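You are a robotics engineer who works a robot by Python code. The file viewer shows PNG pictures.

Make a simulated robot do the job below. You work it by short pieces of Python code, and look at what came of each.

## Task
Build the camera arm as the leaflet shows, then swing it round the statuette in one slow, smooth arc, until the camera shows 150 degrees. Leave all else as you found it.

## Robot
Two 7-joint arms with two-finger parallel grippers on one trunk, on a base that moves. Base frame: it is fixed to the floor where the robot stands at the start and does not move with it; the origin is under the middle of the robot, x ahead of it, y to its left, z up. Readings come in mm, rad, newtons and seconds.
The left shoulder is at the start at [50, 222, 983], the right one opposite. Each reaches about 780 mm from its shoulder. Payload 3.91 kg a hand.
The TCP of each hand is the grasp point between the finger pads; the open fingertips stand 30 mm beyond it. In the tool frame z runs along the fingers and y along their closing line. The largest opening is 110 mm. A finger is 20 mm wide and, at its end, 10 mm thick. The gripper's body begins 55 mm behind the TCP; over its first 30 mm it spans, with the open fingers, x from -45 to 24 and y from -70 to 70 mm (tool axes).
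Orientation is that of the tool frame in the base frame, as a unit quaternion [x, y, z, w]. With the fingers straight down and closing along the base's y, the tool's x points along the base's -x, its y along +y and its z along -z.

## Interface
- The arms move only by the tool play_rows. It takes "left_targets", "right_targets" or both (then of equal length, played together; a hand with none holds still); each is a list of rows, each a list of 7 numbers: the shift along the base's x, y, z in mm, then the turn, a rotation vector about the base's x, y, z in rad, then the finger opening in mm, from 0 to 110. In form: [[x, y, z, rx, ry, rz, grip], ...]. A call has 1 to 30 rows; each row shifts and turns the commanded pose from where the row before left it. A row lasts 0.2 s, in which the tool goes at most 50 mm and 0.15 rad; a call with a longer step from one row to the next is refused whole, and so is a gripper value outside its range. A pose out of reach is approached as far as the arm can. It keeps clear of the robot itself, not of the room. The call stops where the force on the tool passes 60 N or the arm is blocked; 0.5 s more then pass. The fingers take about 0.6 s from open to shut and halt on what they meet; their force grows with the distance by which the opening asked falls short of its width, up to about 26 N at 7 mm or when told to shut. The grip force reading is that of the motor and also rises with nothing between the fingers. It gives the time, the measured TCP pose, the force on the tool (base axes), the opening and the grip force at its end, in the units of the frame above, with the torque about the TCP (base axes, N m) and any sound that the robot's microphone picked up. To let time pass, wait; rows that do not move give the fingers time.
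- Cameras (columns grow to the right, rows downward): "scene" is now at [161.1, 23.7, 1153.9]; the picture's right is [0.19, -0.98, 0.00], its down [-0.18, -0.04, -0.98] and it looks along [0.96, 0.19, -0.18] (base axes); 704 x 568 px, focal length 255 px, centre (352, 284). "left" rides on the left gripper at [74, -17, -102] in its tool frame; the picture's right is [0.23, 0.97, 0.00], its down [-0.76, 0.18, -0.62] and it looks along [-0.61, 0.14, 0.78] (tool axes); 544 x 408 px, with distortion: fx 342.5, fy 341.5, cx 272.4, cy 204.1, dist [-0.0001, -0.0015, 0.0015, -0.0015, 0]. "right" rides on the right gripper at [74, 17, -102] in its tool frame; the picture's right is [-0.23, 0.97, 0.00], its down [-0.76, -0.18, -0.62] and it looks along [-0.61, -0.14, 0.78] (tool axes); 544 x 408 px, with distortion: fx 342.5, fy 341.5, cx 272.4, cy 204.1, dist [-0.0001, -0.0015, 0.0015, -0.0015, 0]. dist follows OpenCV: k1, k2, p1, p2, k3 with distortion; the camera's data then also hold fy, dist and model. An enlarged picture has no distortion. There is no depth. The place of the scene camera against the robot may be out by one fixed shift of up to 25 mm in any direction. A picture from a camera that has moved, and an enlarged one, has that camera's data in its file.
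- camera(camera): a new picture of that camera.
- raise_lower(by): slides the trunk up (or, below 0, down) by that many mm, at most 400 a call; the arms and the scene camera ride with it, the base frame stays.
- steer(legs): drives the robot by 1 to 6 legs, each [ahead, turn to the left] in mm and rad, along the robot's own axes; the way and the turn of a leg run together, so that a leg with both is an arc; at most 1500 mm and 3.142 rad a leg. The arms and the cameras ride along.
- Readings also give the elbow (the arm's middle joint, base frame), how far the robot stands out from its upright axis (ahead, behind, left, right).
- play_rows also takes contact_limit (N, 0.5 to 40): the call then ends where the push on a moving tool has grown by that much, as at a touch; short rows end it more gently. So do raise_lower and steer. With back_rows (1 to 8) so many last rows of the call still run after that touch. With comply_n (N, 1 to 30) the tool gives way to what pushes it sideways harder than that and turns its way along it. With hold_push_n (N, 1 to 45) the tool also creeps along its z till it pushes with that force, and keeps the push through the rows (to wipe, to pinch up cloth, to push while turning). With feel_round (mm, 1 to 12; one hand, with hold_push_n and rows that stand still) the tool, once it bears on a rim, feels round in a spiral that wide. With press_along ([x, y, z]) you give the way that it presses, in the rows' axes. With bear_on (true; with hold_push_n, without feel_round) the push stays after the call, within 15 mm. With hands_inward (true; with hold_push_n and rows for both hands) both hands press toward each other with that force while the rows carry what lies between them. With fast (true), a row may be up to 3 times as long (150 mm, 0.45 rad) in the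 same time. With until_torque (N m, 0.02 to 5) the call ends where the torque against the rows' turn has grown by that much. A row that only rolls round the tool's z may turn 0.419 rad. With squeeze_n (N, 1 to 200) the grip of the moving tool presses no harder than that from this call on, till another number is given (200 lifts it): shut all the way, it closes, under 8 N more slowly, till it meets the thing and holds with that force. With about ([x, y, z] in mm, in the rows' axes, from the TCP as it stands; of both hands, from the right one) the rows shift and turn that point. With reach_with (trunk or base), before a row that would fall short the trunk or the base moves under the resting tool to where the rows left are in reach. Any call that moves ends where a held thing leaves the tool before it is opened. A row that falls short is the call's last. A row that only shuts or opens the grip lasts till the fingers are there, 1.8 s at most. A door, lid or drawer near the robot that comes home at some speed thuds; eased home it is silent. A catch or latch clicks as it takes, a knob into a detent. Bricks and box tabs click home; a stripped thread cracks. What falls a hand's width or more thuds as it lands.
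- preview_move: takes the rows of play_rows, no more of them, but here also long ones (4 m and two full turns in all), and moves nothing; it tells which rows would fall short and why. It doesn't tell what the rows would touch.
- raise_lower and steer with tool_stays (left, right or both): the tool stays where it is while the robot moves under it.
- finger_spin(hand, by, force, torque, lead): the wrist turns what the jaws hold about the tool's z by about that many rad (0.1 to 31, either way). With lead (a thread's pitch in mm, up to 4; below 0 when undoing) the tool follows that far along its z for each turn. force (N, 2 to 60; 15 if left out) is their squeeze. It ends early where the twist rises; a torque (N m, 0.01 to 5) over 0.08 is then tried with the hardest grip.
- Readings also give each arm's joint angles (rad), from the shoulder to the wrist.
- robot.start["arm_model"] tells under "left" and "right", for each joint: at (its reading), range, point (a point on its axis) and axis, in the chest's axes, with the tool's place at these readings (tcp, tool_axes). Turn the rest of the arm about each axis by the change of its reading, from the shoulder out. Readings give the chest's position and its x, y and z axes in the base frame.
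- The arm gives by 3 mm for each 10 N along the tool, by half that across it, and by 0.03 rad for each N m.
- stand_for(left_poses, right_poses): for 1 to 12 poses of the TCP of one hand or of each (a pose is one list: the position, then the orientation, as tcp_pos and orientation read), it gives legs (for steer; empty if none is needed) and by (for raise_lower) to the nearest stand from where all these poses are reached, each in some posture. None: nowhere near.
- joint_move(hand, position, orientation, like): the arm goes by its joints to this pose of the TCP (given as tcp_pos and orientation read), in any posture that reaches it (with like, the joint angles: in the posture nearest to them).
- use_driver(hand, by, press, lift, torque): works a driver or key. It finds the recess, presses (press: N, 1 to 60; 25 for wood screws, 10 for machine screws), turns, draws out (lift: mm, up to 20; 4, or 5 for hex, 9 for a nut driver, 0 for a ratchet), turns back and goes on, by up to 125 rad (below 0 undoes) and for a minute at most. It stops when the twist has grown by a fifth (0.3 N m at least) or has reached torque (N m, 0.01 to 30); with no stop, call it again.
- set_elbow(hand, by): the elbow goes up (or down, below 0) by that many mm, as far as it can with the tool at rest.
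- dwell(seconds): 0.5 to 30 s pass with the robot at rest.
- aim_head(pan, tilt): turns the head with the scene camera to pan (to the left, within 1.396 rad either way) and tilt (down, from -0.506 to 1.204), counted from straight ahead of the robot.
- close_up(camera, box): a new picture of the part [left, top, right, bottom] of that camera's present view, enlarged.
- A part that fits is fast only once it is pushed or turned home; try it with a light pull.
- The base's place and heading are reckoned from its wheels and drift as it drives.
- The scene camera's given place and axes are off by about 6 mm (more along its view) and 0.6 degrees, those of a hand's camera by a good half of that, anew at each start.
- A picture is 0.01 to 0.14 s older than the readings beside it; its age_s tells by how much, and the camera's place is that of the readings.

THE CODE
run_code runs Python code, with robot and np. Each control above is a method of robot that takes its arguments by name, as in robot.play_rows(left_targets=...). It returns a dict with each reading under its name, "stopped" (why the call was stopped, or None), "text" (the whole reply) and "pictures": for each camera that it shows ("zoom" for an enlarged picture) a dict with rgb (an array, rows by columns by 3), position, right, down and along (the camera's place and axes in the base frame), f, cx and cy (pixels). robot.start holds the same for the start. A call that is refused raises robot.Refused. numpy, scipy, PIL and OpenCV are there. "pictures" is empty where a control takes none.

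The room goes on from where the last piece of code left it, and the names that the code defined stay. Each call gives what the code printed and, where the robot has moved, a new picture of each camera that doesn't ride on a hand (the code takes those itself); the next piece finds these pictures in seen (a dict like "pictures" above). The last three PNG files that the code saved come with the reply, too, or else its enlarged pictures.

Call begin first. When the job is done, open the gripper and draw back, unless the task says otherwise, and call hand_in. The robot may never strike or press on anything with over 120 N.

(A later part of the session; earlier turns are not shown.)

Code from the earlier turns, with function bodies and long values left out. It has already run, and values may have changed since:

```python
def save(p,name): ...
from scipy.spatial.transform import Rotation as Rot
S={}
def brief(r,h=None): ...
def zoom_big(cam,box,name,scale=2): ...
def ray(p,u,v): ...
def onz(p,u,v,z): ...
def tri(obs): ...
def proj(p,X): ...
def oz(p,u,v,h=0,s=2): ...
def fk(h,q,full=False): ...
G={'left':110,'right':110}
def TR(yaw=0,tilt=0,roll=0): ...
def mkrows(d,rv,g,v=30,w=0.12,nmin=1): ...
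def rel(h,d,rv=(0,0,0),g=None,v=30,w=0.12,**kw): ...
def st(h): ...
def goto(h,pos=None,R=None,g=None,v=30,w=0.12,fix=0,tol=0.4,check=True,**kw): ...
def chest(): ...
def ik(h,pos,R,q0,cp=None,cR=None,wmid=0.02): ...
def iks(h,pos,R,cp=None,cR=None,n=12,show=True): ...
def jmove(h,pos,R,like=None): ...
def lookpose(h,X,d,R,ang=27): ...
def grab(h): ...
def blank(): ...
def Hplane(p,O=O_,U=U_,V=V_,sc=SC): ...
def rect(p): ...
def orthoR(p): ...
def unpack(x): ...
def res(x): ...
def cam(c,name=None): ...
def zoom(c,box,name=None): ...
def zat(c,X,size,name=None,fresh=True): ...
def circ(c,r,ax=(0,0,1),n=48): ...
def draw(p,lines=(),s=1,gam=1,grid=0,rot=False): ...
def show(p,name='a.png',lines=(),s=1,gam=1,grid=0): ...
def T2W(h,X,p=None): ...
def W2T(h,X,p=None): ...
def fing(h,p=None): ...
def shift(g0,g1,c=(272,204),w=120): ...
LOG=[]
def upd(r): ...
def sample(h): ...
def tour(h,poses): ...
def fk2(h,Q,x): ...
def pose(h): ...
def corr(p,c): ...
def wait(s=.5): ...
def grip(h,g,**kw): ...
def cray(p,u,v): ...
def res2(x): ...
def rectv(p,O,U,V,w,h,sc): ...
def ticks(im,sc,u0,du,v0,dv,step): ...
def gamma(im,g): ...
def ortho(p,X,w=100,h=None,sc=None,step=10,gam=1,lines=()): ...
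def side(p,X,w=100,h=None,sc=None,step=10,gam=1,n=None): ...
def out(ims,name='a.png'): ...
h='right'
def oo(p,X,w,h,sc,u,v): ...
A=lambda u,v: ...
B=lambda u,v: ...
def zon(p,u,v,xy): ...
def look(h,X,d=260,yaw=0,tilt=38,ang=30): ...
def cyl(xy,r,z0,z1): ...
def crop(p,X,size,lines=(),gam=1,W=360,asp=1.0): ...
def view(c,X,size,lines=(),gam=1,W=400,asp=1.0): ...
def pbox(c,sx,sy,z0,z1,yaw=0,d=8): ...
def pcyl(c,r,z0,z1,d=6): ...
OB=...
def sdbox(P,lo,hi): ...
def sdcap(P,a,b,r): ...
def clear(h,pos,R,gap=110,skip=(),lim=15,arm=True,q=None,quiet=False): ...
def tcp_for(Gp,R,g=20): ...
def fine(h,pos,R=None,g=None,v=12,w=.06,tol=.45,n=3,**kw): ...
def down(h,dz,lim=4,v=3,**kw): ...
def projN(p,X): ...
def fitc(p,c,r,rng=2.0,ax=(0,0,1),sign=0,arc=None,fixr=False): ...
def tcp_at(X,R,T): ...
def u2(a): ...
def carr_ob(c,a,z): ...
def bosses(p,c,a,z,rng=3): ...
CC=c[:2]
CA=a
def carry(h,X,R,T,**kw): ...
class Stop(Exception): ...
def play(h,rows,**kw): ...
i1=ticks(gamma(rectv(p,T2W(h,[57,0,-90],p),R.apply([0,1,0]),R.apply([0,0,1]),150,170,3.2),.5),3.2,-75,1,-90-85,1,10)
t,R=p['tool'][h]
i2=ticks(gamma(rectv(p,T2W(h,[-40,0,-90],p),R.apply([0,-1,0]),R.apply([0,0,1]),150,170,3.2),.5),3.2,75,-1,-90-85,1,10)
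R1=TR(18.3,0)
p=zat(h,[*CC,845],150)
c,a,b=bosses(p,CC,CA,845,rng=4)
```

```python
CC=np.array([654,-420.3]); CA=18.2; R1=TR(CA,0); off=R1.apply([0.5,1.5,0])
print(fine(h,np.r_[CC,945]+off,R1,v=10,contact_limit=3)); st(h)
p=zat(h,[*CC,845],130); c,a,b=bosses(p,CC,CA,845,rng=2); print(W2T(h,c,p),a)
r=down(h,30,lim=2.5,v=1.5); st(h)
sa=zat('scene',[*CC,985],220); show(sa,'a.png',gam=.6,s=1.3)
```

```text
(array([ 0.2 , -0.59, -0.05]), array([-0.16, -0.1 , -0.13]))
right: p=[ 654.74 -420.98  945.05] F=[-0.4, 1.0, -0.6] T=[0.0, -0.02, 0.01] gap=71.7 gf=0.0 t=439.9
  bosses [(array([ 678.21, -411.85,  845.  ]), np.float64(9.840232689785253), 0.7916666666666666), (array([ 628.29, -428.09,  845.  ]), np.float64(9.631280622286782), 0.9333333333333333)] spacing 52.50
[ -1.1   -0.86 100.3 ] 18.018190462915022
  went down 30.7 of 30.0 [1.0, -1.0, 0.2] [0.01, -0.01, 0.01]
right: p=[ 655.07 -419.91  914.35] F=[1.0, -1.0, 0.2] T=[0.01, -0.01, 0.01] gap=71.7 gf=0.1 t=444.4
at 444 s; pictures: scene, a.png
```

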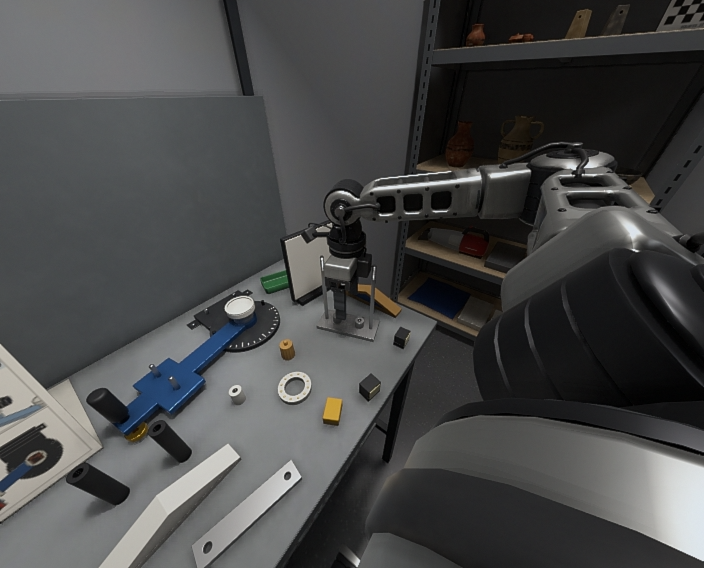

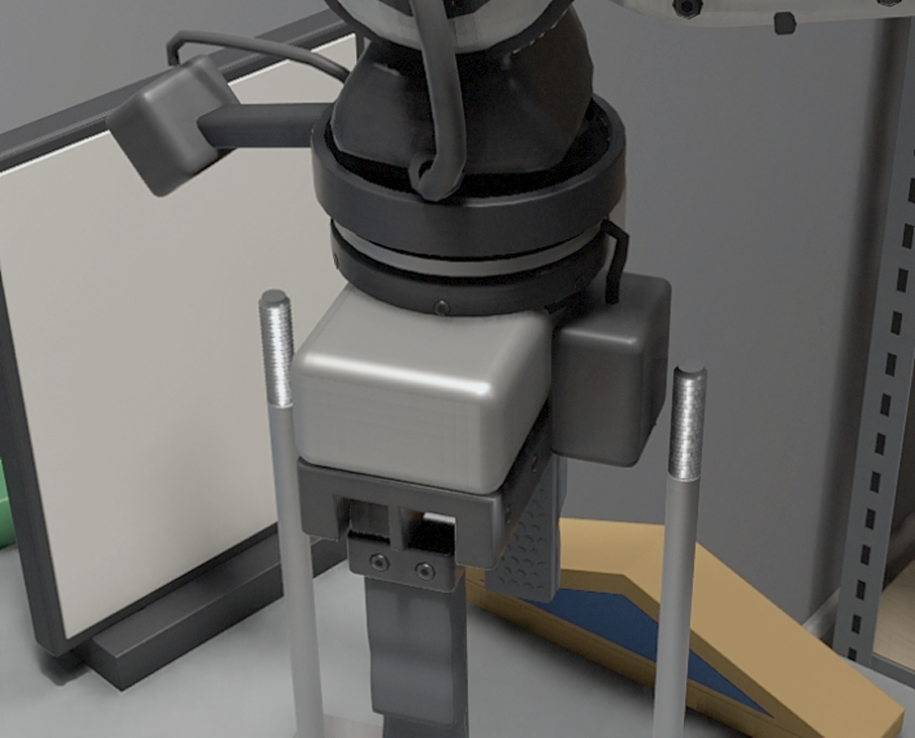

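```python
for z in(890,872,858):
    p=zat(h,[*CC,845],130); c,a,b=bosses(p,CC,CA,845,rng=2); t=W2T(h,c,p); print(c,t,a)
    d=R1.apply([t[0],t[1]+1.5,0]); r=rel(h,[d[0],d[1],0]); r=down(h,pose(h)[0][2]-z,lim=2.5,v=1.5)
    if r['stopped']: break
p=zat(h,[*CC,845],130); c,a,b=bosses(p,CC,CA,845,rng=2); t=W2T(h,c,p); print(c,t,a); st(h); show(p,'b.png',gam=.8)
sa=zat('scene',[*CC,930],260); show(sa,'a.png',gam=.6)
```

```text
bosses [(array([ 678.01, -411.87,  845.  ]), np.float64(9.89932694771123), 0.7333333333333333), (array([ 627.82, -428.29,  845.  ]), np.float64(9.689039214490982), 0.8833333333333333)] spacing 52.82
[ 652.92 -420.08  845.  ] [-2.16 -0.11 69.42] 18.12073810957201
  went down 25.8 of 25.7 [0.5, -0.1, 0.2] [-0.02, 0.03, 0.0]
  bosses [(array([ 677.88, -412.03,  845.  ]), np.float64(9.904405277815172), 0.675), (array([ 627.28, -428.84,  845.  ]), np.float64(9.808974757222542), 0.6416666666666667)] spacing 53.33
[ 652.58 -420.44  845.  ] [-0.01 -2.25 45.07] 18.37382994491519
  went down 18.1 of 17.8 [-0.1, 0.0, 0.6] [0.02, 0.02, -0.01]
  bosses [(array([ 677.1 , -412.52,  845.  ]), np.float64(10.055582658427337), 0.75), (array([ 626.4 , -429.24,  845.  ]), np.float64(9.898241683768486), 0.7916666666666666)] spacing 53.39
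[ 651.75 -420.88  845.  ] [-1.31 -0.28 26.8 ] 18.255594698487304
  went down 13.4 of 13.2 [0.1, 0.5, -0.3] [0.0, 0.01, 0.01]
  bosses [(array([ 677.41, -412.1 ,  845.  ]), np.float64(10.095274387889438), 0.775), (array([ 626.46, -428.93,  845.  ]), np.float64(9.932680334013067), 0.65)] spacing 53.66
[ 651.94 -420.51  845.  ] [ 0.17 -2.19 13.02] 18.272943242710475
right: p=[ 652.26 -422.55  857.82] F=[0.1, 0.5, -0.3] T=[0.0, 0.01, 0.01] gap=71.7 gf=0.0 t=454.9
at 455 s; pictures: scene, b.png, a.png
```

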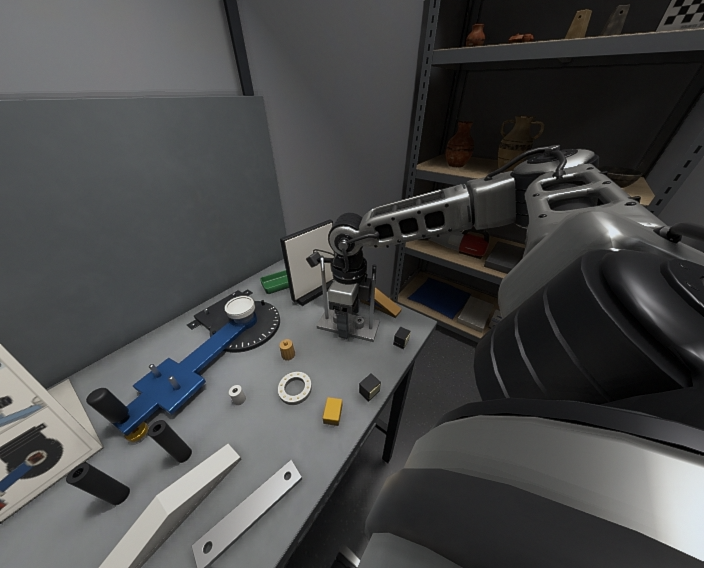

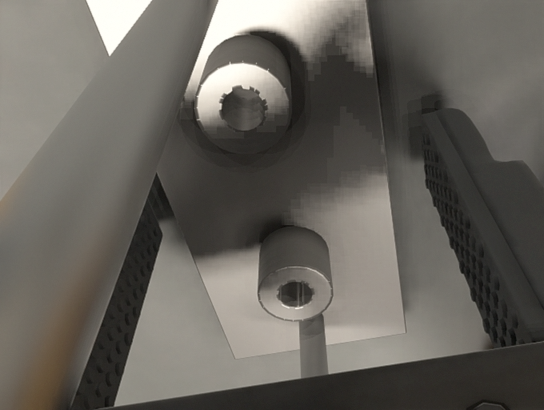

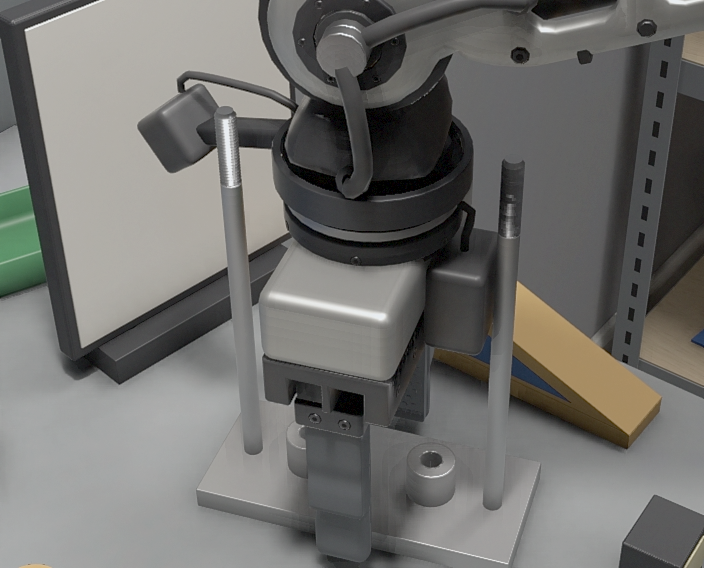

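```python
c,a,b=bosses(p,CC,CA,847,rng=2.5); t=W2T(h,c,p); print(c,t,a)
d=R1.apply([t[0]-.5,t[1],0]); rel(h,[d[0],d[1],0]); r=down(h,pose(h)[0][2]-852.8,lim=3,v=1); wait(); st(h)
grip(h,0,squeeze_n=200); wait(); st(h)
p=zat(h,[*CC,845],130); c,a,b=bosses(p,c,CA,847,rng=2); CT=W2T(h,c,p); print(c,CT,a)
rel(h,[0,0,-4],v=1); wait(1); st(h); print(S['right_mean force'])
rel(h,[0,0,4],v=1); wait(1); st(h)
rel(h,[0,0,8],v=1); wait(1); st(h); print(S['right_mean force'])
p=zat(h,T2W(h,CT),130); c1,a1,b=bosses(p,T2W(h,CT,p),CA,T2W(h,CT,p)[2],rng=2); print(W2T(h,c1,p),a1); blank()
```

```text
bosses [(array([ 678.29, -412.16,  847.  ]), np.float64(9.910730601661916), 0.7916666666666666), (array([ 628.26, -428.68,  847.  ]), np.float64(9.746981572774384), 0.6666666666666666)] spacing 52.68
[ 653.27 -420.42  847.  ] [ 1.46 -1.86 11.02] 18.271067399965055
  went down 5.6 of 5.2 [0.1, -0.3, 0.5] [0.01, 0.0, 0.0]
right: p=[ 653.05 -421.36  852.34] F=[0.1, 0.2, -0.5] T=[0.03, 0.01, -0.01] gap=71.7 gf=0.1 t=457.6
right: p=[ 653.24 -421.31  852.52] F=[-0.9, 1.3, -0.3] T=[-0.03, -0.08, 0.0] gap=57.7 gf=25.9 t=459.0
  bosses [(array([ 678.74, -413.22,  847.  ]), np.float64(9.92644008347831), 0.7583333333333333), (array([ 628.76, -429.71,  847.  ]), np.float64(9.77627025747738), 0.6666666666666666)] spacing 52.64
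[ 653.75 -421.47  847.  ] [0.26 0.08 5.63] 18.26357253761682
right: p=[ 654.32 -420.91  853.44] F=[-3.2, -1.8, 11.8] T=[-0.24, 0.0, -0.05] gap=57.7 gf=25.6 t=461.1
[-3.22, -2.02, 11.82]
right: p=[ 652.92 -419.92  851.88] F=[0.4, -0.1, 1.8] T=[0.03, 0.25, 0.03] gap=57.7 gf=26.1 t=463.2
right: p=[ 653.84 -420.9   859.57] F=[-0.4, -0.6, -4.7] T=[-0.02, 0.0, -0.02] gap=57.7 gf=26.0 t=466.0
[-0.09, -0.36, -3.54]
  bosses [(array([ 678.77, -412.62,  854.35]), np.float64(9.953019253209735), 0.725), (array([ 628.35, -428.83,  854.35]), np.float64(10.13549404994076), 0.65)] spacing 52.96
[ 0.08 -0.15  5.63] 17.814300016387584
at 466 s; pictures: scene, n.png
```

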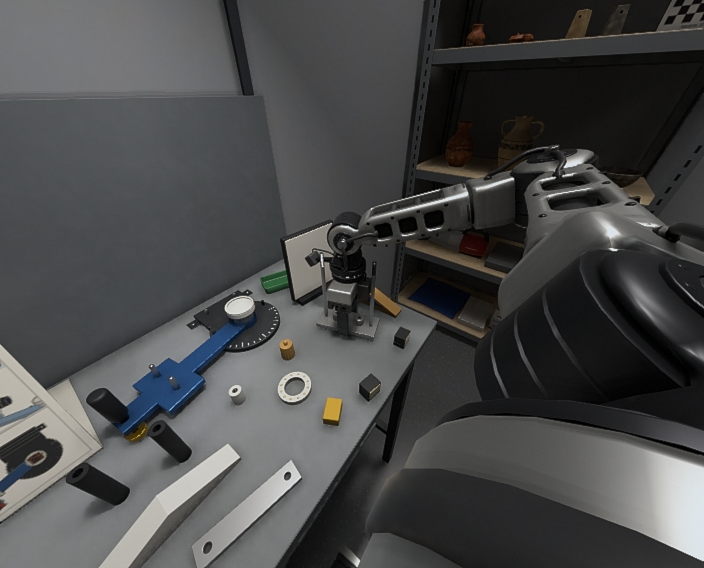

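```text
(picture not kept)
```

```python
CT=np.array([0.2,0,5.6])
rel(h,[0,0,30],v=5); carry(h,[655,-415,975],R1,CT,v=10); R2=TR(8.6,0)
carry(h,[720,-250,975],TR(14,0),CT,v=15); carry(h,[815,-60,975],R2,CT,v=15); wait(); st(h); print(S['right_joint angles'])
upd(robot.aim_head(pan=-0.2,tilt=0.7)); wait()
p=zat(h,[816,-105,880],150); show(p,'a.png',s=1.5,gam=.7,lines=[circ([842.5,-109,877],2.5),circ([790.5,-117,877],2.5)])
```

```text
right: p=[813.47 -60.05 981.16] F=[-0.3, 0.0, -3.6] T=[-0.01, -0.02, 0.02] gap=57.7 gf=25.8 t=476.9
[1.789, 0.29, -1.819, 1.311, -1.316, 1.447, 0.836]
at 479 s; pictures: scene, a.png
```

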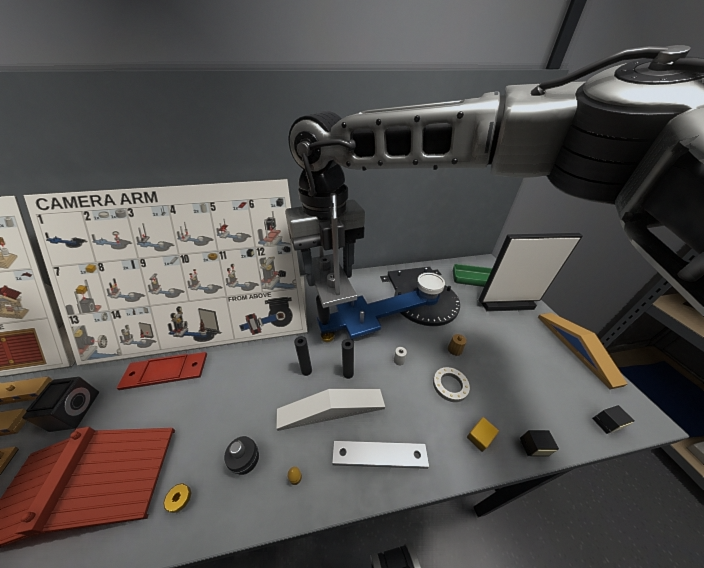

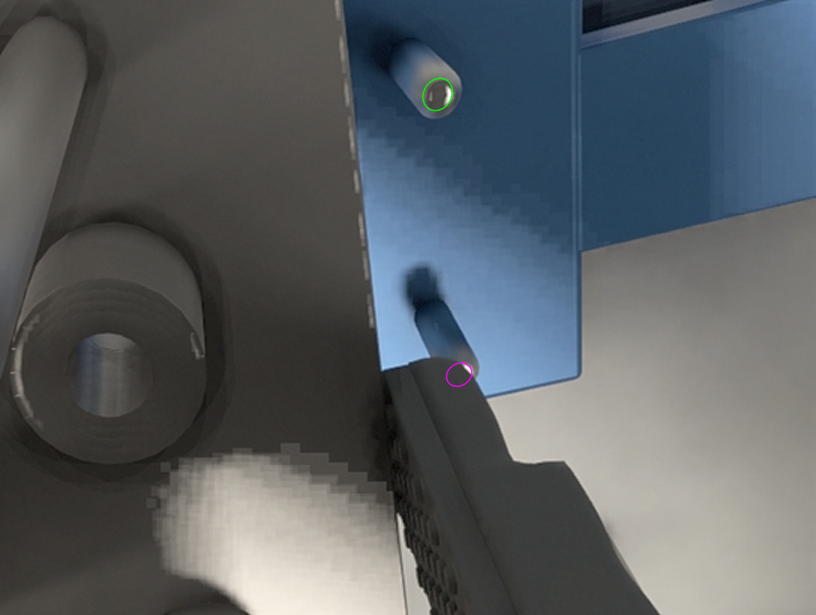

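```python
R2=TR(8.75,0); PC=np.array([816.5,-113.1])
carry(h,[*PC,970],R2,CT,v=10); print(fine(h,tcp_at([*PC,909],R2,CT),R2,v=8,tol=.35,n=4,contact_limit=4))
p=zat(h,T2W(h,CT),130); c1,a1,b=bosses(p,T2W(h,CT,p),8.75,T2W(h,CT,p)[2],rng=2); print(c1,W2T(h,c1,p),a1)
r=down(h,12,lim=3,v=1); wait(); st(h); print(T2W(h,CT)); blank()
```

```text
(array([-0.14,  0.4 ,  0.59]), array([ 0.01, -0.27, -0.01]))
  bosses [(array([ 844.64, -110.31,  908.44]), np.float64(9.772292801097764), 0.8166666666666667), (array([ 793.66, -118.01,  908.44]), np.float64(9.741317655084577), 0.7583333333333333)] spacing 51.55
[ 819.15 -114.16  908.44] [2.53 0.48 5.59] 8.581550499646397
STOP right stopped in row 6 (right hand): the force on the tool changed by as much as was asked; the commanded pose now lies on the row's line, as far along as t
  went down 3.0 of 12.0 [0.0, -0.2, -3.9] [0.03, 0.02, 0.0]
right: p=[ 816.2  -112.75  911.06] F=[-0.2, -0.8, -3.8] T=[0.03, 0.0, -0.02] gap=57.7 gf=25.7 t=488.0
[ 816.37 -112.72  905.46]
at 488 s; pictures: scene, n.png
```

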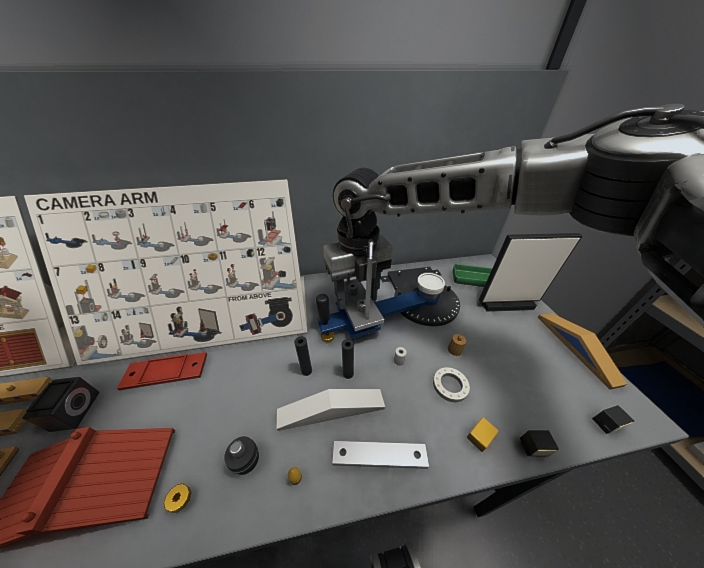

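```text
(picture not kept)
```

```python
p=zat(h,T2W(h,CT),140); z=T2W(h,CT,p)[2]
for dz in(0,-2.2): 
    c1,a1,b=bosses(p,T2W(h,CT,p)+[1,0,0],8.6,z+dz,rng=2.5); print(c1,W2T(h,c1,p),a1)
sa=zat('scene',[*PC,900],170)
out([draw(p,[circ(x[0],x[1]) for x in b],gam=.7),draw(sa,[circ([790.5,-117,877],4),circ([790.5,-117,847],4)],gam=.6)])
```

```text
bosses [(array([ 844.56, -108.95,  905.46]), np.float64(9.770970429297515), 0.8333333333333334), (array([ 793.6 , -116.67,  905.46]), np.float64(9.778570960492049), 0.6333333333333333)] spacing 51.54
[ 819.08 -112.81  905.46] [2.53 0.49 5.59] 8.614014988449933
  bosses [(array([ 843.59, -108.75,  903.26]), np.float64(9.983420623213222), 0.8333333333333334), (array([ 791.53, -116.64,  903.26]), np.float64(9.987293835932622), 0.625)] spacing 52.65
[ 817.56 -112.7   903.26] [1.06 0.15 7.8 ] 8.613843726843758
at 488 s; pictures: a.png
```

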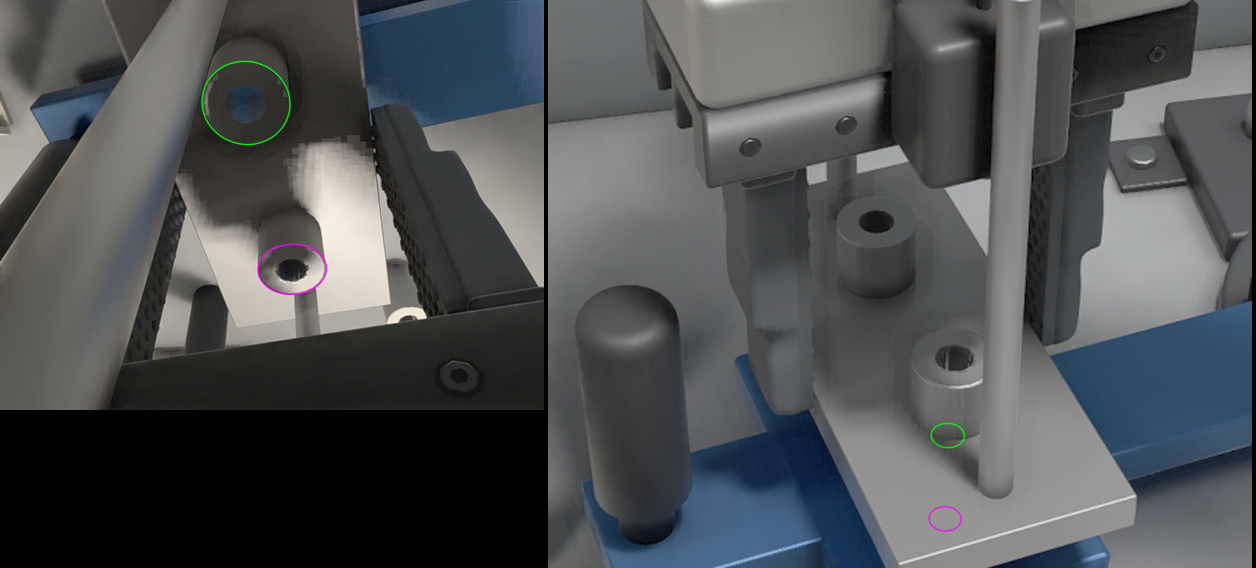

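```python
rel(h,[-1,-.3,0.5]); r=down(h,10,lim=6,v=1); wait(); st(h)
p=zat(h,T2W(h,CT),140); z=T2W(h,CT,p)[2]
for dz in(0,-2.2): 
    c1,a1,b=bosses(p,T2W(h,CT,p)+[1,0,0],8.6,z+dz,rng=2.5); print(c1,W2T(h,c1,p),a1)
blank()
```

```text
went down 8.0 of 10.0 [-0.7, 3.6, -2.4] [0.14, -0.02, 0.08]
right: p=[ 814.71 -114.12  903.03] F=[0.9, 5.3, -2.3] T=[0.13, -0.03, 0.13] gap=57.7 gf=26.3 t=491.3
  bosses [(array([ 842.68, -110.18,  897.32]), np.float64(9.78427442736629), 0.8333333333333334), (array([ 791.87, -118.14,  897.32]), np.float64(9.763536175490994), 0.7416666666666667)] spacing 51.43
[ 817.27 -114.16  897.32] [2.55 0.45 5.6 ] 8.903823203707255
  bosses [(array([ 841.72, -109.98,  895.12]), np.float64(9.994027423398332), 0.8333333333333334), (array([ 789.81, -118.11,  895.12]), np.float64(9.976104394717455), 0.7416666666666667)] spacing 52.54
[ 815.76 -114.04  895.12] [1.08 0.12 7.8 ] 8.906857004504873
at 491 s; pictures: scene, n.png
```

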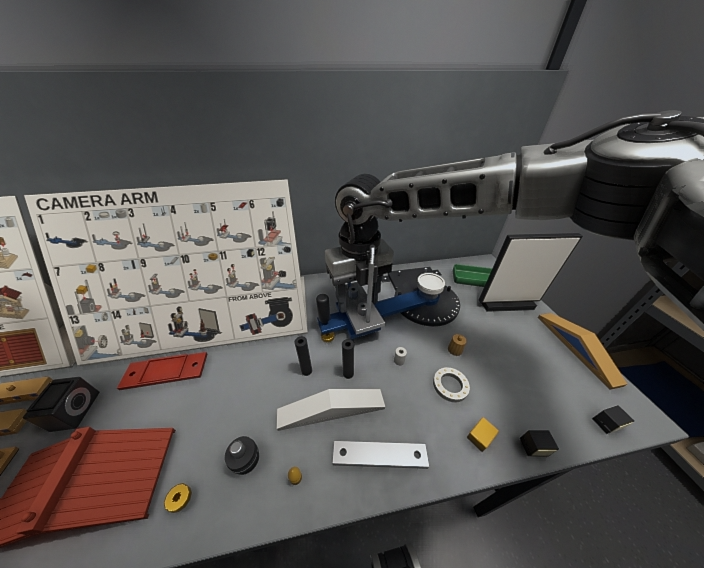

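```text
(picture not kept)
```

```python
rel(h,[0,1.0,0]); wait(); st(h)
r=down(h,12,lim=7,v=1); wait(); st(h)
r=down(h,14,lim=7,v=1); wait(); st(h); print(T2W(h,[1,0,7.8]))
```

```text
right: p=[ 814.61 -113.64  902.66] F=[0.3, 3.0, -2.4] T=[0.12, 0.03, 0.1] gap=57.7 gf=25.8 t=492.1
  went down 12.9 of 12.0 [-1.0, 0.3, -3.1] [0.0, -0.03, 0.01]
right: p=[ 815.1  -113.65  889.76] F=[-0.5, -0.7, -4.1] T=[-0.01, 0.03, 0.01] gap=57.7 gf=25.7 t=495.4
STOP right stopped in row 12 (right hand): the force on the tool changed by as much as was asked; the commanded pose now lies on the row's line, as far along as 
  went down 7.6 of 14.0 [0.0, 0.4, -2.1] [0.04, -0.04, -0.02]
right: p=[ 814.99 -113.83  882.24] F=[0.2, -0.1, -2.1] T=[0.03, -0.08, 0.0] gap=57.7 gf=25.8 t=498.9
[ 815.97 -113.68  874.44]
at 499 s; pictures: scene
```

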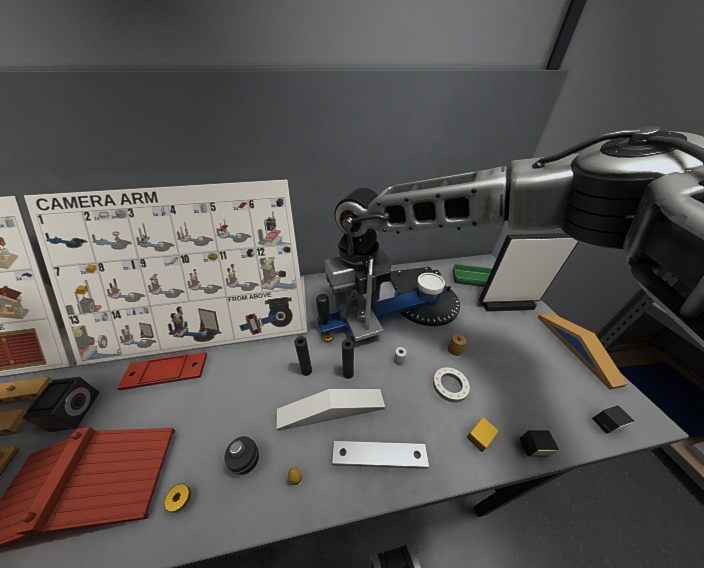

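```python
grip(h,68); wait(); st(h)
p=zat(h,T2W(h,CT),140); c1,a1,b=bosses(p,[816,-113.6],8.7,874.2,rng=2.5); t=W2T(h,c1,p); print(c1,t,a1)
d=R2.apply([t[0]-.5,t[1]+1.2,0]); rel(h,[d[0],d[1],0])
for k in range(3):
    r=rel(h,[0,0,40],v=4,contact_limit=4); st(h)
    if r['stopped']: break
if not r['stopped']:
    rel(h,[0,0,75],v=15); st(h)
    goto(h,[775,-150,1090],TR(8,35),g=110); wait()
    p=zat(h,[816,-113,900],190); show(p,'a.png',s=1.3,gam=.8)
```

```text
right: p=[ 814.85 -113.69  882.3 ] F=[-0.4, -0.6, -0.3] T=[0.0, 0.0, -0.03] gap=67.7 gf=0.1 t=500.0
  bosses [(array([ 841.93, -109.88,  874.2 ]), np.float64(9.987053622477942), 0.7916666666666666), (array([ 790.06, -117.74,  874.2 ]), np.float64(9.966189899600645), 0.6833333333333333)] spacing 52.46
[ 815.99 -113.81  874.2 ] [0.93 0.13 7.92] 8.621052404416035
right: p=[ 815.05 -114.65  921.4 ] F=[0.7, 0.7, -0.4] T=[0.01, 0.0, 0.01] gap=67.7 gf=0.1 t=502.8
right: p=[ 816.4  -115.17  960.81] F=[-0.2, -0.5, -0.3] T=[-0.01, -0.02, 0.03] gap=67.7 gf=0.1 t=505.2
right: p=[ 816.77 -114.6  1001.69] F=[-0.3, 0.2, 0.1] T=[0.03, -0.03, -0.01] gap=67.7 gf=0.1 t=507.5
right: p=[ 816.52 -115.82 1077.69] F=[-0.3, 0.4, 0.6] T=[0.02, -0.02, -0.01] gap=67.7 gf=0.1 t=508.9
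at 511 s; pictures: scene, a.png
```

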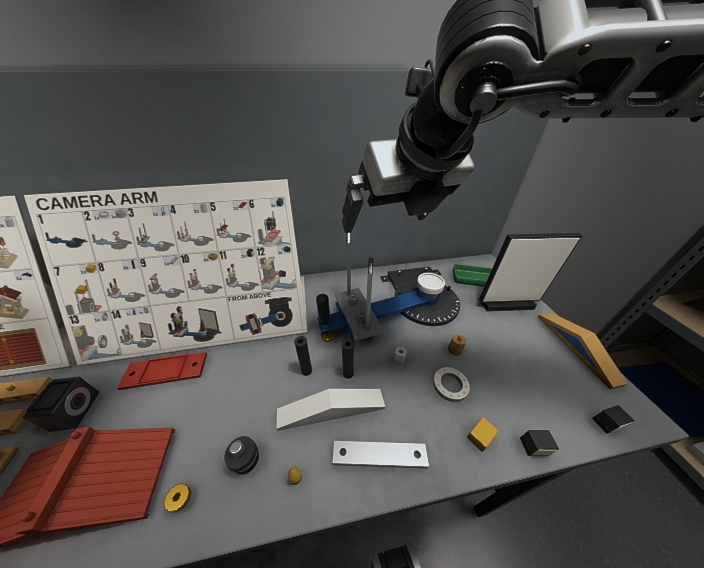

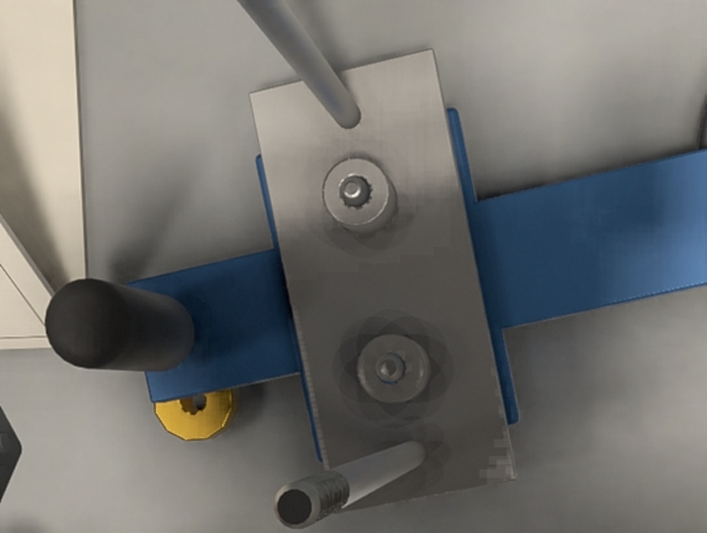

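```python
CC=np.array([816,-113.8]); CA=8.62; OB['carriage']=carr_ob(CC,CA,848); OB['pins']=np.vstack([pcyl(CC+s*26.3*u2(CA)[:2],10,856,878) for s in(1,-1)])
RN=np.r_[CC-53*u2(CA)[:2],1024]; RF=np.r_[CC+53*u2(CA)[:2],1024]
ob={'N':[],'F':[]}; ims=[]
for n,X,yaw,tilt in[('N',RN,8,30),('N',RN,20,55),('F',RF,60,55),('F',RF,45,30)]:
    R=TR(yaw,tilt); pos=lookpose(h,X,200,R,28); pos[2]=max(pos[2],1085); goto(h,pos,R); wait()
    p=zat(h,X,40); f=fitc(p,X,3.0,rng=1.6); ob[n].append((p,*proj(p,f[0]))); print(n,f); ims.append(crop(p,X,22,[circ(f[0],f[1])],W=220,gam=.7)[0])
for n in ob: print(n,tri(ob[n]))
out(ims,'a.png')
goto(h,[740,-250,1100],TR(10,30)); sa=zat('scene',[800,-113,860],150,'b.png')
```

```text
goto err right [ 2.23 -2.51  1.08] [ 0.11 -0.11  0.31]
N (array([ 764.84, -121.44, 1024.  ]), np.float64(2.9466382016366146), 0.9416666666666667)
  goto err right [0.65 2.77 1.14] [ 0.17  0.42 -0.08]
N (array([ 763.06, -122.25, 1024.  ]), np.float64(2.9802231549973293), 0.825)
  goto err right [-0.84 -2.64 -1.46] [-0.14 -0.36 -0.13]
F (array([ 867.11, -107.07, 1024.  ]), np.float64(3.0378641356465512), 0.7916666666666666)
  goto err right [-0.26  1.4  -2.7 ] [-0.34  0.02  0.2 ]
F (array([ 867.09, -105.93, 1024.  ]), np.float64(3.46500628762337), 0.475)
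N (array([ 764.97, -120.83, 1019.55]), [0.02, 0.02])
F (array([ 867.13, -105.72, 1021.52]), [0.27, 0.27])
at 520 s; pictures: scene, a.png, b.png
```

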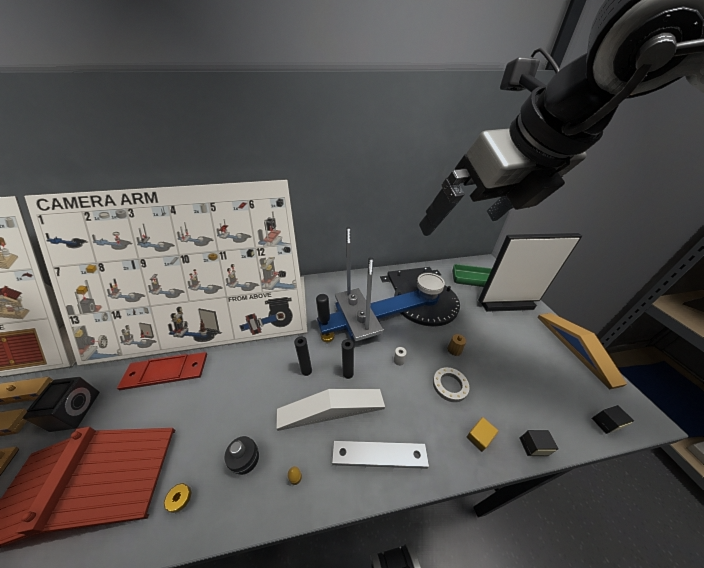

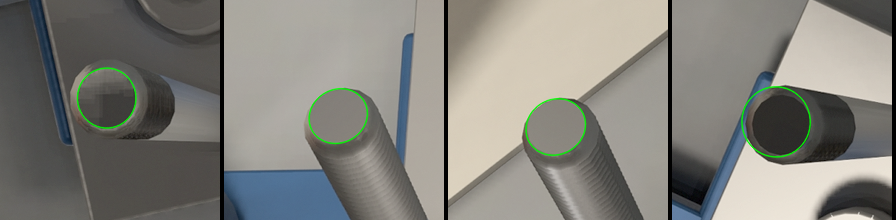

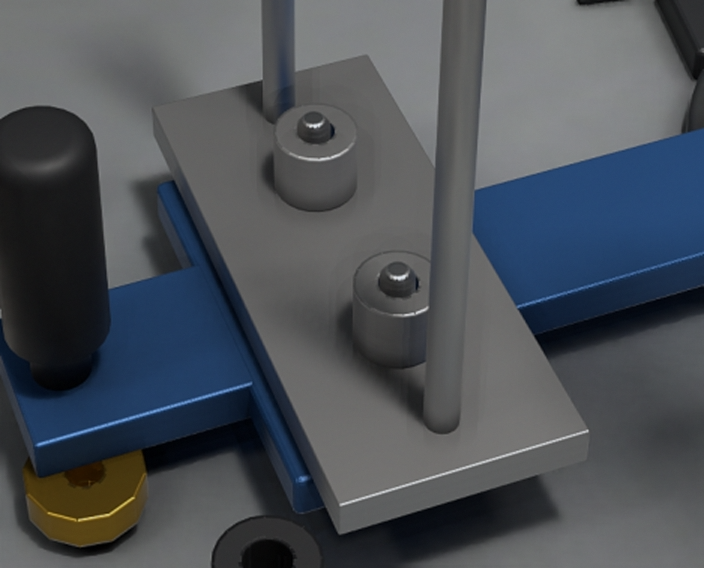

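```python
RN=np.array([764.7,-121.2,1021.5]); RF=np.array([867.3,-105.9,1021.5])
OB['carriage']=np.vstack([pbox(CC,130,58,848,858,CA)]); OB['rodN']=pcyl(RN,4,858,1021.5,3); OB['rodF']=pcyl(RF,4,858,1021.5,3)
R1=TR(40,48); clear(h,tcp_for([705,-170,838],R1,20),R1,34,skip=['sp1'])
for yaw in(60,75,90):
    R=TR(yaw,48); clear(h,tcp_for([*RF[:2],876],R,20),R,30)
def hover_fit(h,xy,ztop,r,R,zh,g=20,op=34,size=50,rng=2.5,sign=0,gam=1,nm='a.png',hole=None):
    goto(h,tcp_for([*xy[:2],zh+50],R,g),R,g=op); fine(h,tcp_for([*xy[:2],zh],R,g),R,n=2)
    p=zat(h,[*xy[:2],ztop],size*1.35); f=fitc(p,[*xy[:2],ztop],r,rng=rng,sign=sign); L=[circ(f[0],f[1])]; print('  fit',f)
    if hole: f2=fitc(p,f[0],hole,rng=.8); print('  hole',f2); L.append(circ(f2[0],f2[1]))
    if nm: out(crop(p,f[0],size,L,gam=gam,W=300)[0],nm)
    return f[0]
goto(h,[700,-210,1050],R1,g=34)
c=hover_fit(h,[705,-170],849,10,R1,878,hole=4.6)
```

```text
clear right [ 694. -180.  851.] [(1, 'column', 'body'), (4, 'table', 'f+')]  q=[ 0.74  1.26 -1.33  2.25 -2.61  0.55  0.66] ikerr=0.00
clear right [ 860. -119.  889.] [(-3, 'pins', 'f-'), (4, 'carriage', 'f-'), (7, 'rodN', 'body'), (11, 'rodF', 'f+')]  q=[ 1.44  0.77 -1.8   1.51 -1.17  0.48 -0.62] ikerr=0.00
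clear right [ 863. -120.  889.] [(-2, 'pins', 'f-'), (4, 'carriage', 'f-'), (11, 'rodF', 'f-')]  q=[ 1.37  0.71 -1.67  1.29 -0.9   0.77 -1.12] ikerr=0.00
clear right [ 867. -121.  889.] [(-3, 'pins', 'f-'), (5, 'carriage', 'f+'), (11, 'rodF', 'f-')]  q=[ 1.36  0.58 -1.63  1.02 -0.77  1.07 -1.45] ikerr=0.00
  fit (array([ 704.54, -171.06,  849.  ]), np.float64(10.058401563992883), 0.9916666666666667)
  hole (array([ 704.57, -171.02,  849.  ]), np.float64(4.574891875571501), 1.0)
at 525 s; pictures: scene, a.png
```

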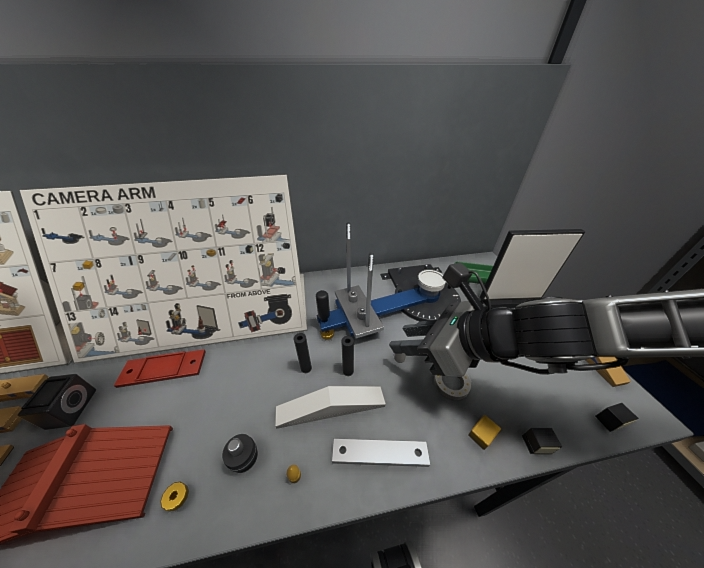

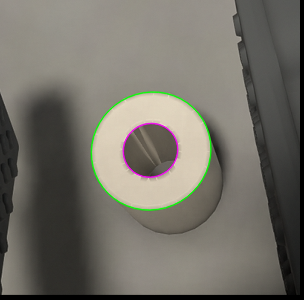

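```python
def clear(h,pos,R,gap=110,skip=(),lim=15,arm=True,q=None,quiet=False):
    s=1 if h=='right' else -1; g=gap/2; pos=np.array(pos,float)
    bx={'f+':([-10,g,6],[10,g+10.5,30]),'f-':([-10,-g-10.5,6],[10,-g,30]),'F+':([-13,g,-55],[13,g+16,6]),'F-':([-13,-g-16,-55],[13,-g,6]),'body':([-24,-57,-104],[25,57,-55]),'motor':([-46,-18,-98],[-22,18,-56]),'cam':([68,s*18-20,-128],[104,s*18+20,-92])}
    caps={'flange':(pos+R.apply([0,0,-140]),pos+R.apply([0,0,-190]),42)}; info=''
    if arm:
        cp,cR=chest(); qq,e,el,mg=ik(h,pos,R,S[h+'_joint angles'] if q is None else q,wmid=.005); pts_=fk(h,qq,True)[2]@cR.T+cp
        caps['fore']=(pts_[5],pts_[3],48); caps['upper']=(pts_[3],pts_[1],55); info=f' q={qq} ikerr={e:.2f}'
    res_=[]
    for n,Pn in OB.items():
        if n in skip: continue
        Pl=R.inv().apply(Pn-pos); ds=[(sdbox(Pl,np.array(a),np.array(b)).min(),k) for k,(a,b) in bx.items()]+[(sdcap(Pn,*c).min(),k) for k,c in caps.items()]
        d,k=min(ds)
        if d<lim: res_.append((round(float(d)),n,k))
    if not quiet: print('clear',h,pos.round(),sorted(res_),info)
    return res_
R1=TR(30,48); clear(h,tcp_for([*c[:2],849],R1,20),R1,34,skip=['sp1'])
print(fine(h,tcp_for([*c[:2],872],R1,20),R1,n=1)); print(fine(h,tcp_for([*c[:2],849],R1,20),R1,v=5,n=2,contact_limit=4))
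grip(h,0,squeeze_n=15); wait(); st(h); del OB['sp1']
def inhand(h,c,r,rng=1.5,size=45,hole=None,gam=1):
    p=zat(h,c,size*1.35); f=fitc(p,c,r,rng=rng); L=[circ(f[0],f[1])]; print('  fit',f,W2T(h,f[0],p))
    if hole: f=fitc(p,f[0],hole,rng=rng); print('  hole',f,W2T(h,f[0],p)); L.append(circ(f[0],f[1]))
    return W2T(h,f[0],p),crop(p,f[0],size,L,gam=gam,W=300)[0]
HT,i1=inhand(h,[*c[:2],849],4.6)
rel(h,[0,0,20],v=6); carry(h,[700,-190,1075],R1,HT,v=20); R2=TR(75,48); carry(h,[820,-170,1075],R2,HT,v=20,w=.1)
print(fine(h,tcp_at(RF+[0,0,29+4]-22*u2(75),R2,HT),R2,v=15,n=2)); HT,i2=inhand(h,T2W(h,HT),4.6)
p=zat(h,RF,45); f=fitc(p,RF,3,rng=1.5); print(f); out([i1,i2,crop(p,RF,30,[circ(f[0],f[1])],W=300,gam=.7)[0]])
```

```text
clear right [ 692. -178.  862.] [(15, 'table', 'f-')]  q=[ 0.8   1.25 -1.37  2.36 -2.8   0.76  0.97] ikerr=0.00
(array([-1.52, -0.85, -0.24]), array([ 0.14,  0.2 , -0.25]))
(array([ 0.86, -1.49,  0.09]), array([ 0.14, -0.14, -0.03]))
right: p=[ 690.87 -177.25  862.26] F=[-0.7, 0.6, -0.3] T=[0.0, 0.01, 0.03] gap=18.7 gf=15.4 t=530.6
  fit (array([ 703.93, -169.46,  849.  ]), np.float64(4.598536443301895), 1.0) [ 0.11 -0.08 20.25]
Traceback (most recent call last):
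  File "code68", line 25, in <module>
    rel(h,[0,0,20],v=6); carry(h,[700,-190,1075],R1,HT,v=20); R2=TR(75,48); carry(h,[820,-170,1075],R2,HT,v=20,w=.1)
                         ~~~~~^^^^^^^^^^^^^^^^^^^^^^^^^^^^^^
  File "code53", line 3, in carry
    def carry(h,X,R,T,**kw): return goto(h,tcp_at(X,R,T),R,**kw)
                                    ~~~~^^^^^^^^^^^^^^^^^^^^^^^^
  File "code13", line 10, in goto
    if 'every row is in reach' not in t: raise RuntimeError('preview: '+t)
                                         ^^^^^^^^^^^^^^^^^^^^^^^^^^^^^^^^^
RuntimeError: preview: right hand would fall short: row 1 (row 1: joint 4 at its end (1 is at the shoulder); short by 103.0 mm and 0.0 rad; another posture of the arm reaches the last pose; with reach_with the robot looks for a place from which the rows are in reach)
at 532 s; pictures: scene, 960_zoom.png
```

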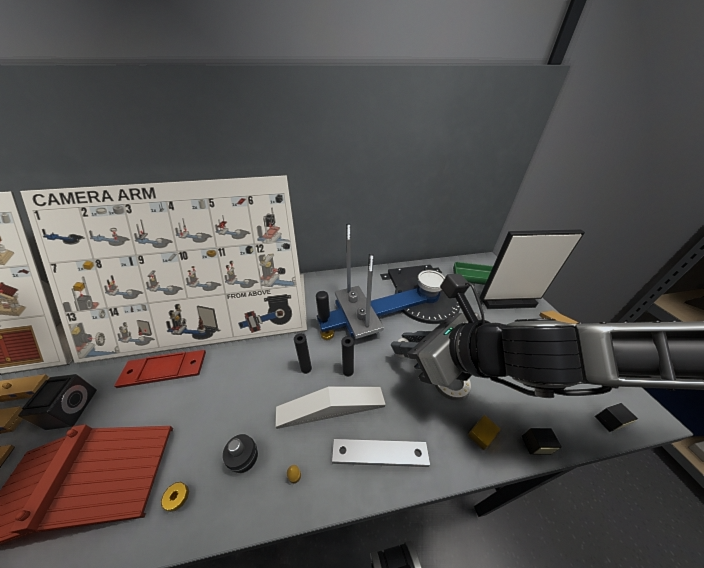

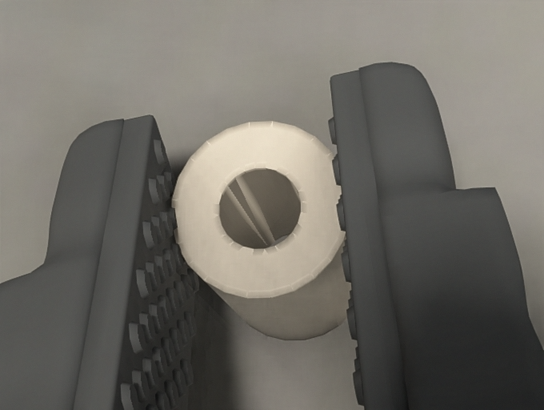

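```python
def pathchk(h,wps,gap=None,skip=(),lim=12,n=6):
    p0,R0=pose(h); gap=S[h+'_finger_gap'] if gap is None else gap; worst={}; rows=[]
    for p1,R1_ in wps:
        rv=(R1_*R0.inv()).as_rotvec(); rows.append([*(np.array(p1)-p0).tolist(),*rv.tolist(),G[h]])
        for s in np.linspace(0,1,n+1)[1:]:
            for d,nm,k in clear(h,p0+s*(np.array(p1)-p0),Rot.from_rotvec(rv*s)*R0,gap,skip,lim,arm=False,quiet=True):
                if d<worst.get(nm,(99,))[0]: worst[nm]=(d,k)
        p0,R0=np.array(p1,float),R1_
    t=robot.preview_move(**{h+'_targets':rows})['text']; ok='every row is in reach' in t
    if worst or not ok: print('  path',worst,'' if ok else t)
    return ok and all(v[0]>2 for v in worst.values())
def route(h,wps,v=25,w=.11,g=None,skip=(),force=False):
    if g is not None: G[h]=g
    if not pathchk(h,wps,skip=skip,gap=max(S[h+'_finger_gap'],G[h])) and not force: raise RuntimeError('path refused')
    for p1,R in wps: goto(h,p1,R,v=v,w=w,check=False)
def at(X,R,T): return (tcp_at(X,R,T),R)
R2=TR(75,48)
route(h,[at([770,-210,940],TR(50,48),HT),at([830,-180,1075],R2,HT)],v=20)
print(fine(h,tcp_at(RF+[0,0,29+4]-22*u2(75),R2,HT),R2,v=15,n=2)); HT,i2=inhand(h,T2W(h,HT),4.6)
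p=zat(h,RF,45); f=fitc(p,RF,3,rng=1.5); print(f); out([i2,crop(p,RF,30,[circ(f[0],f[1])],W=300,gam=.7)[0]])
```

```text
(array([-0.41, -0.81,  0.04]), array([ 0.17, -0.15, -0.27]))
  fit (array([ 862.25, -126.4 , 1054.41]), np.float64(4.592734527212983), 0.925) [-0.1  -0.12 20.42]
(array([ 867.64, -106.64, 1021.5 ]), np.float64(3.7957754609891152), 0.6833333333333333)
at 538 s; pictures: scene, a.png
```

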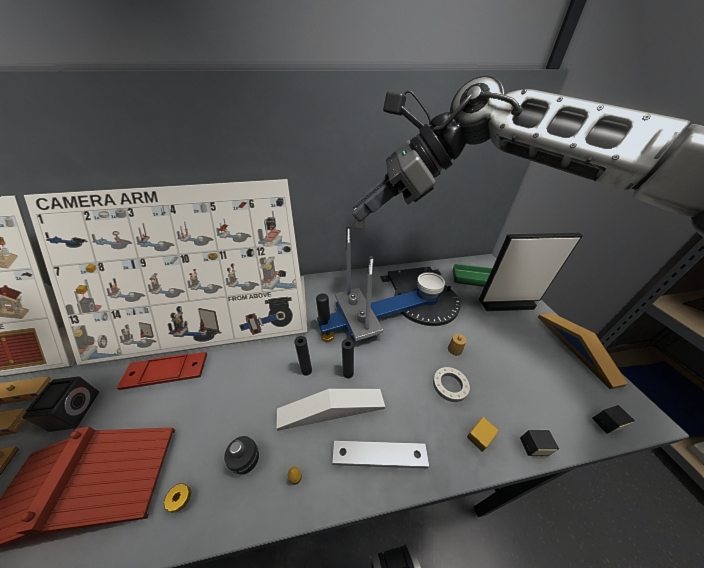

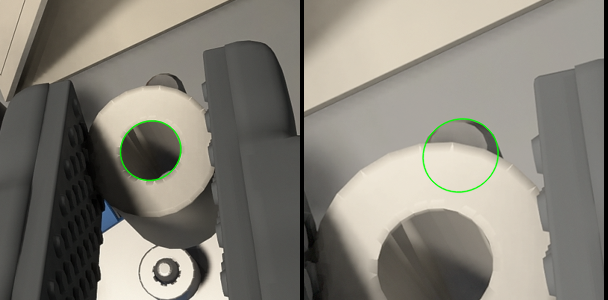

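```python
def sight_rod(h,X,back):
    p=zat(h,X,45); f=fitc(p,X,3,rng=1.2,fixr=True); f2=fitc(p,f[0],3,rng=.5); print('  rod',f2)
    return f2[0],crop(p,X,26,[circ(f2[0],f2[1])],W=260,gam=.7)[0]
rel(h,-12*u2(75)); wait(); X,i1=sight_rod(h,RF,0)
print(fine(h,tcp_at(X+[0,0,29+3],R2,HT),R2,v=8,tol=.35,n=4))
r=down(h,14,lim=3,v=1); wait(); st(h)
p=zat(h,T2W(h,HT),50); c=T2W(h,HT,p); print(c,fitc(p,c,4.6,rng=1)); sa=view('scene',c-[0,0,20],90,gam=.6,W=300)[0]
out([i1,crop(p,c,36,[circ(c,4.6)],W=300)[0],sa])
```

```text
rod (array([ 867.25, -106.08, 1021.5 ]), np.float64(3.052681344179182), 0.8416666666666667)
(array([-0.68,  0.8 ,  0.97]), array([ 0.2 , -0.19, -0.16]))
  went down 13.8 of 14.0 [-1.2, 0.8, -0.6] [0.04, 0.02, 0.01]
right: p=[ 863.78 -120.51 1052.52] F=[0.9, 0.1, -0.5] T=[0.01, 0.01, -0.02] gap=18.6 gf=15.7 t=546.5
[ 867.59 -106.04 1038.97] (array([ 867.59, -106.03, 1038.97]), np.float64(4.601183426583079), 1.0)
at 547 s; pictures: scene, a.png
```

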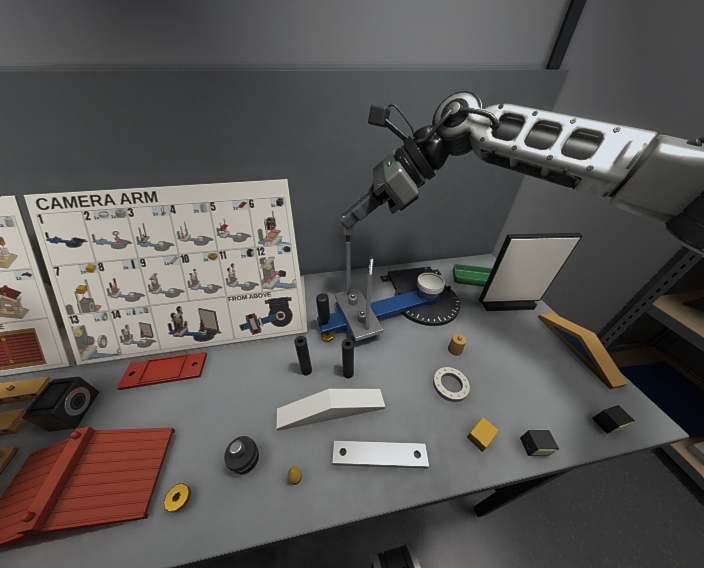

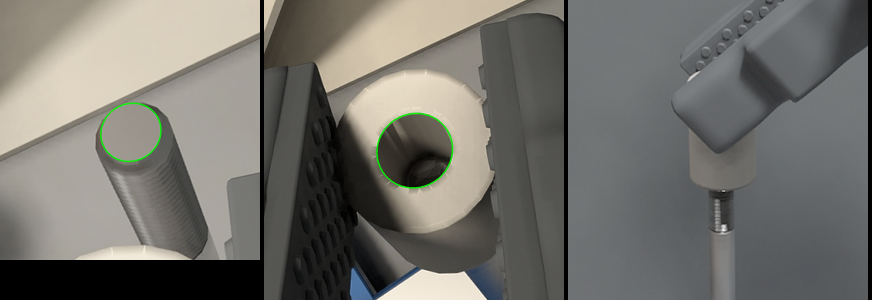

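```python
def slide(h,xy,T,ztop,lim=5,seg=40,v=4):
    while True:
        c=T2W(h,T); dz=c[2]-ztop
        if dz<1: return True
        d=np.r_[(np.array(xy[:2])-c[:2])*.7,-min(dz,seg)]; r=rel(h,d,v=v,contact_limit=lim); print('  ',T2W(h,T),S[h+'_wrist_force'],S[h+'_torque'])
        if r['stopped']: return False
        if dz<=seg: return True
RF=np.array([867.4,-106.05,1021.5])
clear(h,tcp_at([*RF[:2],895],R2,HT),R2,28)
ok=slide(h,RF,HT,895); print(ok,S['right_elbow'])
if ok:
    grip(h,27); wait(); rel(h,-35*u2(75)+[0,0,15],v=6,contact_limit=5); rel(h,-30*u2(75)+[0,0,60]); OB['spF']=pcyl(RF,10,858,887)
    out(view('scene',[*RF[:2],880],110,gam=.7)[0])
```

```text
clear right [ 864. -121.  909.] [(3, 'pins', 'f-'), (10, 'rodF', 'f-')]  q=[ 1.19  0.71 -1.3   1.32 -1.2   0.93 -0.96] ikerr=0.00
   [ 866.51 -106.06 1000.1 ] [0.6, 0.9, 0.0] [0.03, 0.02, -0.01]
   [ 867.8  -106.3   959.25] [0.0, -0.1, 0.1] [-0.01, 0.01, 0.01]
   [ 867.54 -105.17  921.45] [-0.5, 1.2, 0.2] [0.0, -0.01, -0.01]
   [ 866.86 -106.82  893.48] [0.3, 1.2, 0.3] [0.03, -0.01, 0.01]
True [580.3, -400.5, 1085.1]
at 560 s; pictures: scene, a.png
```

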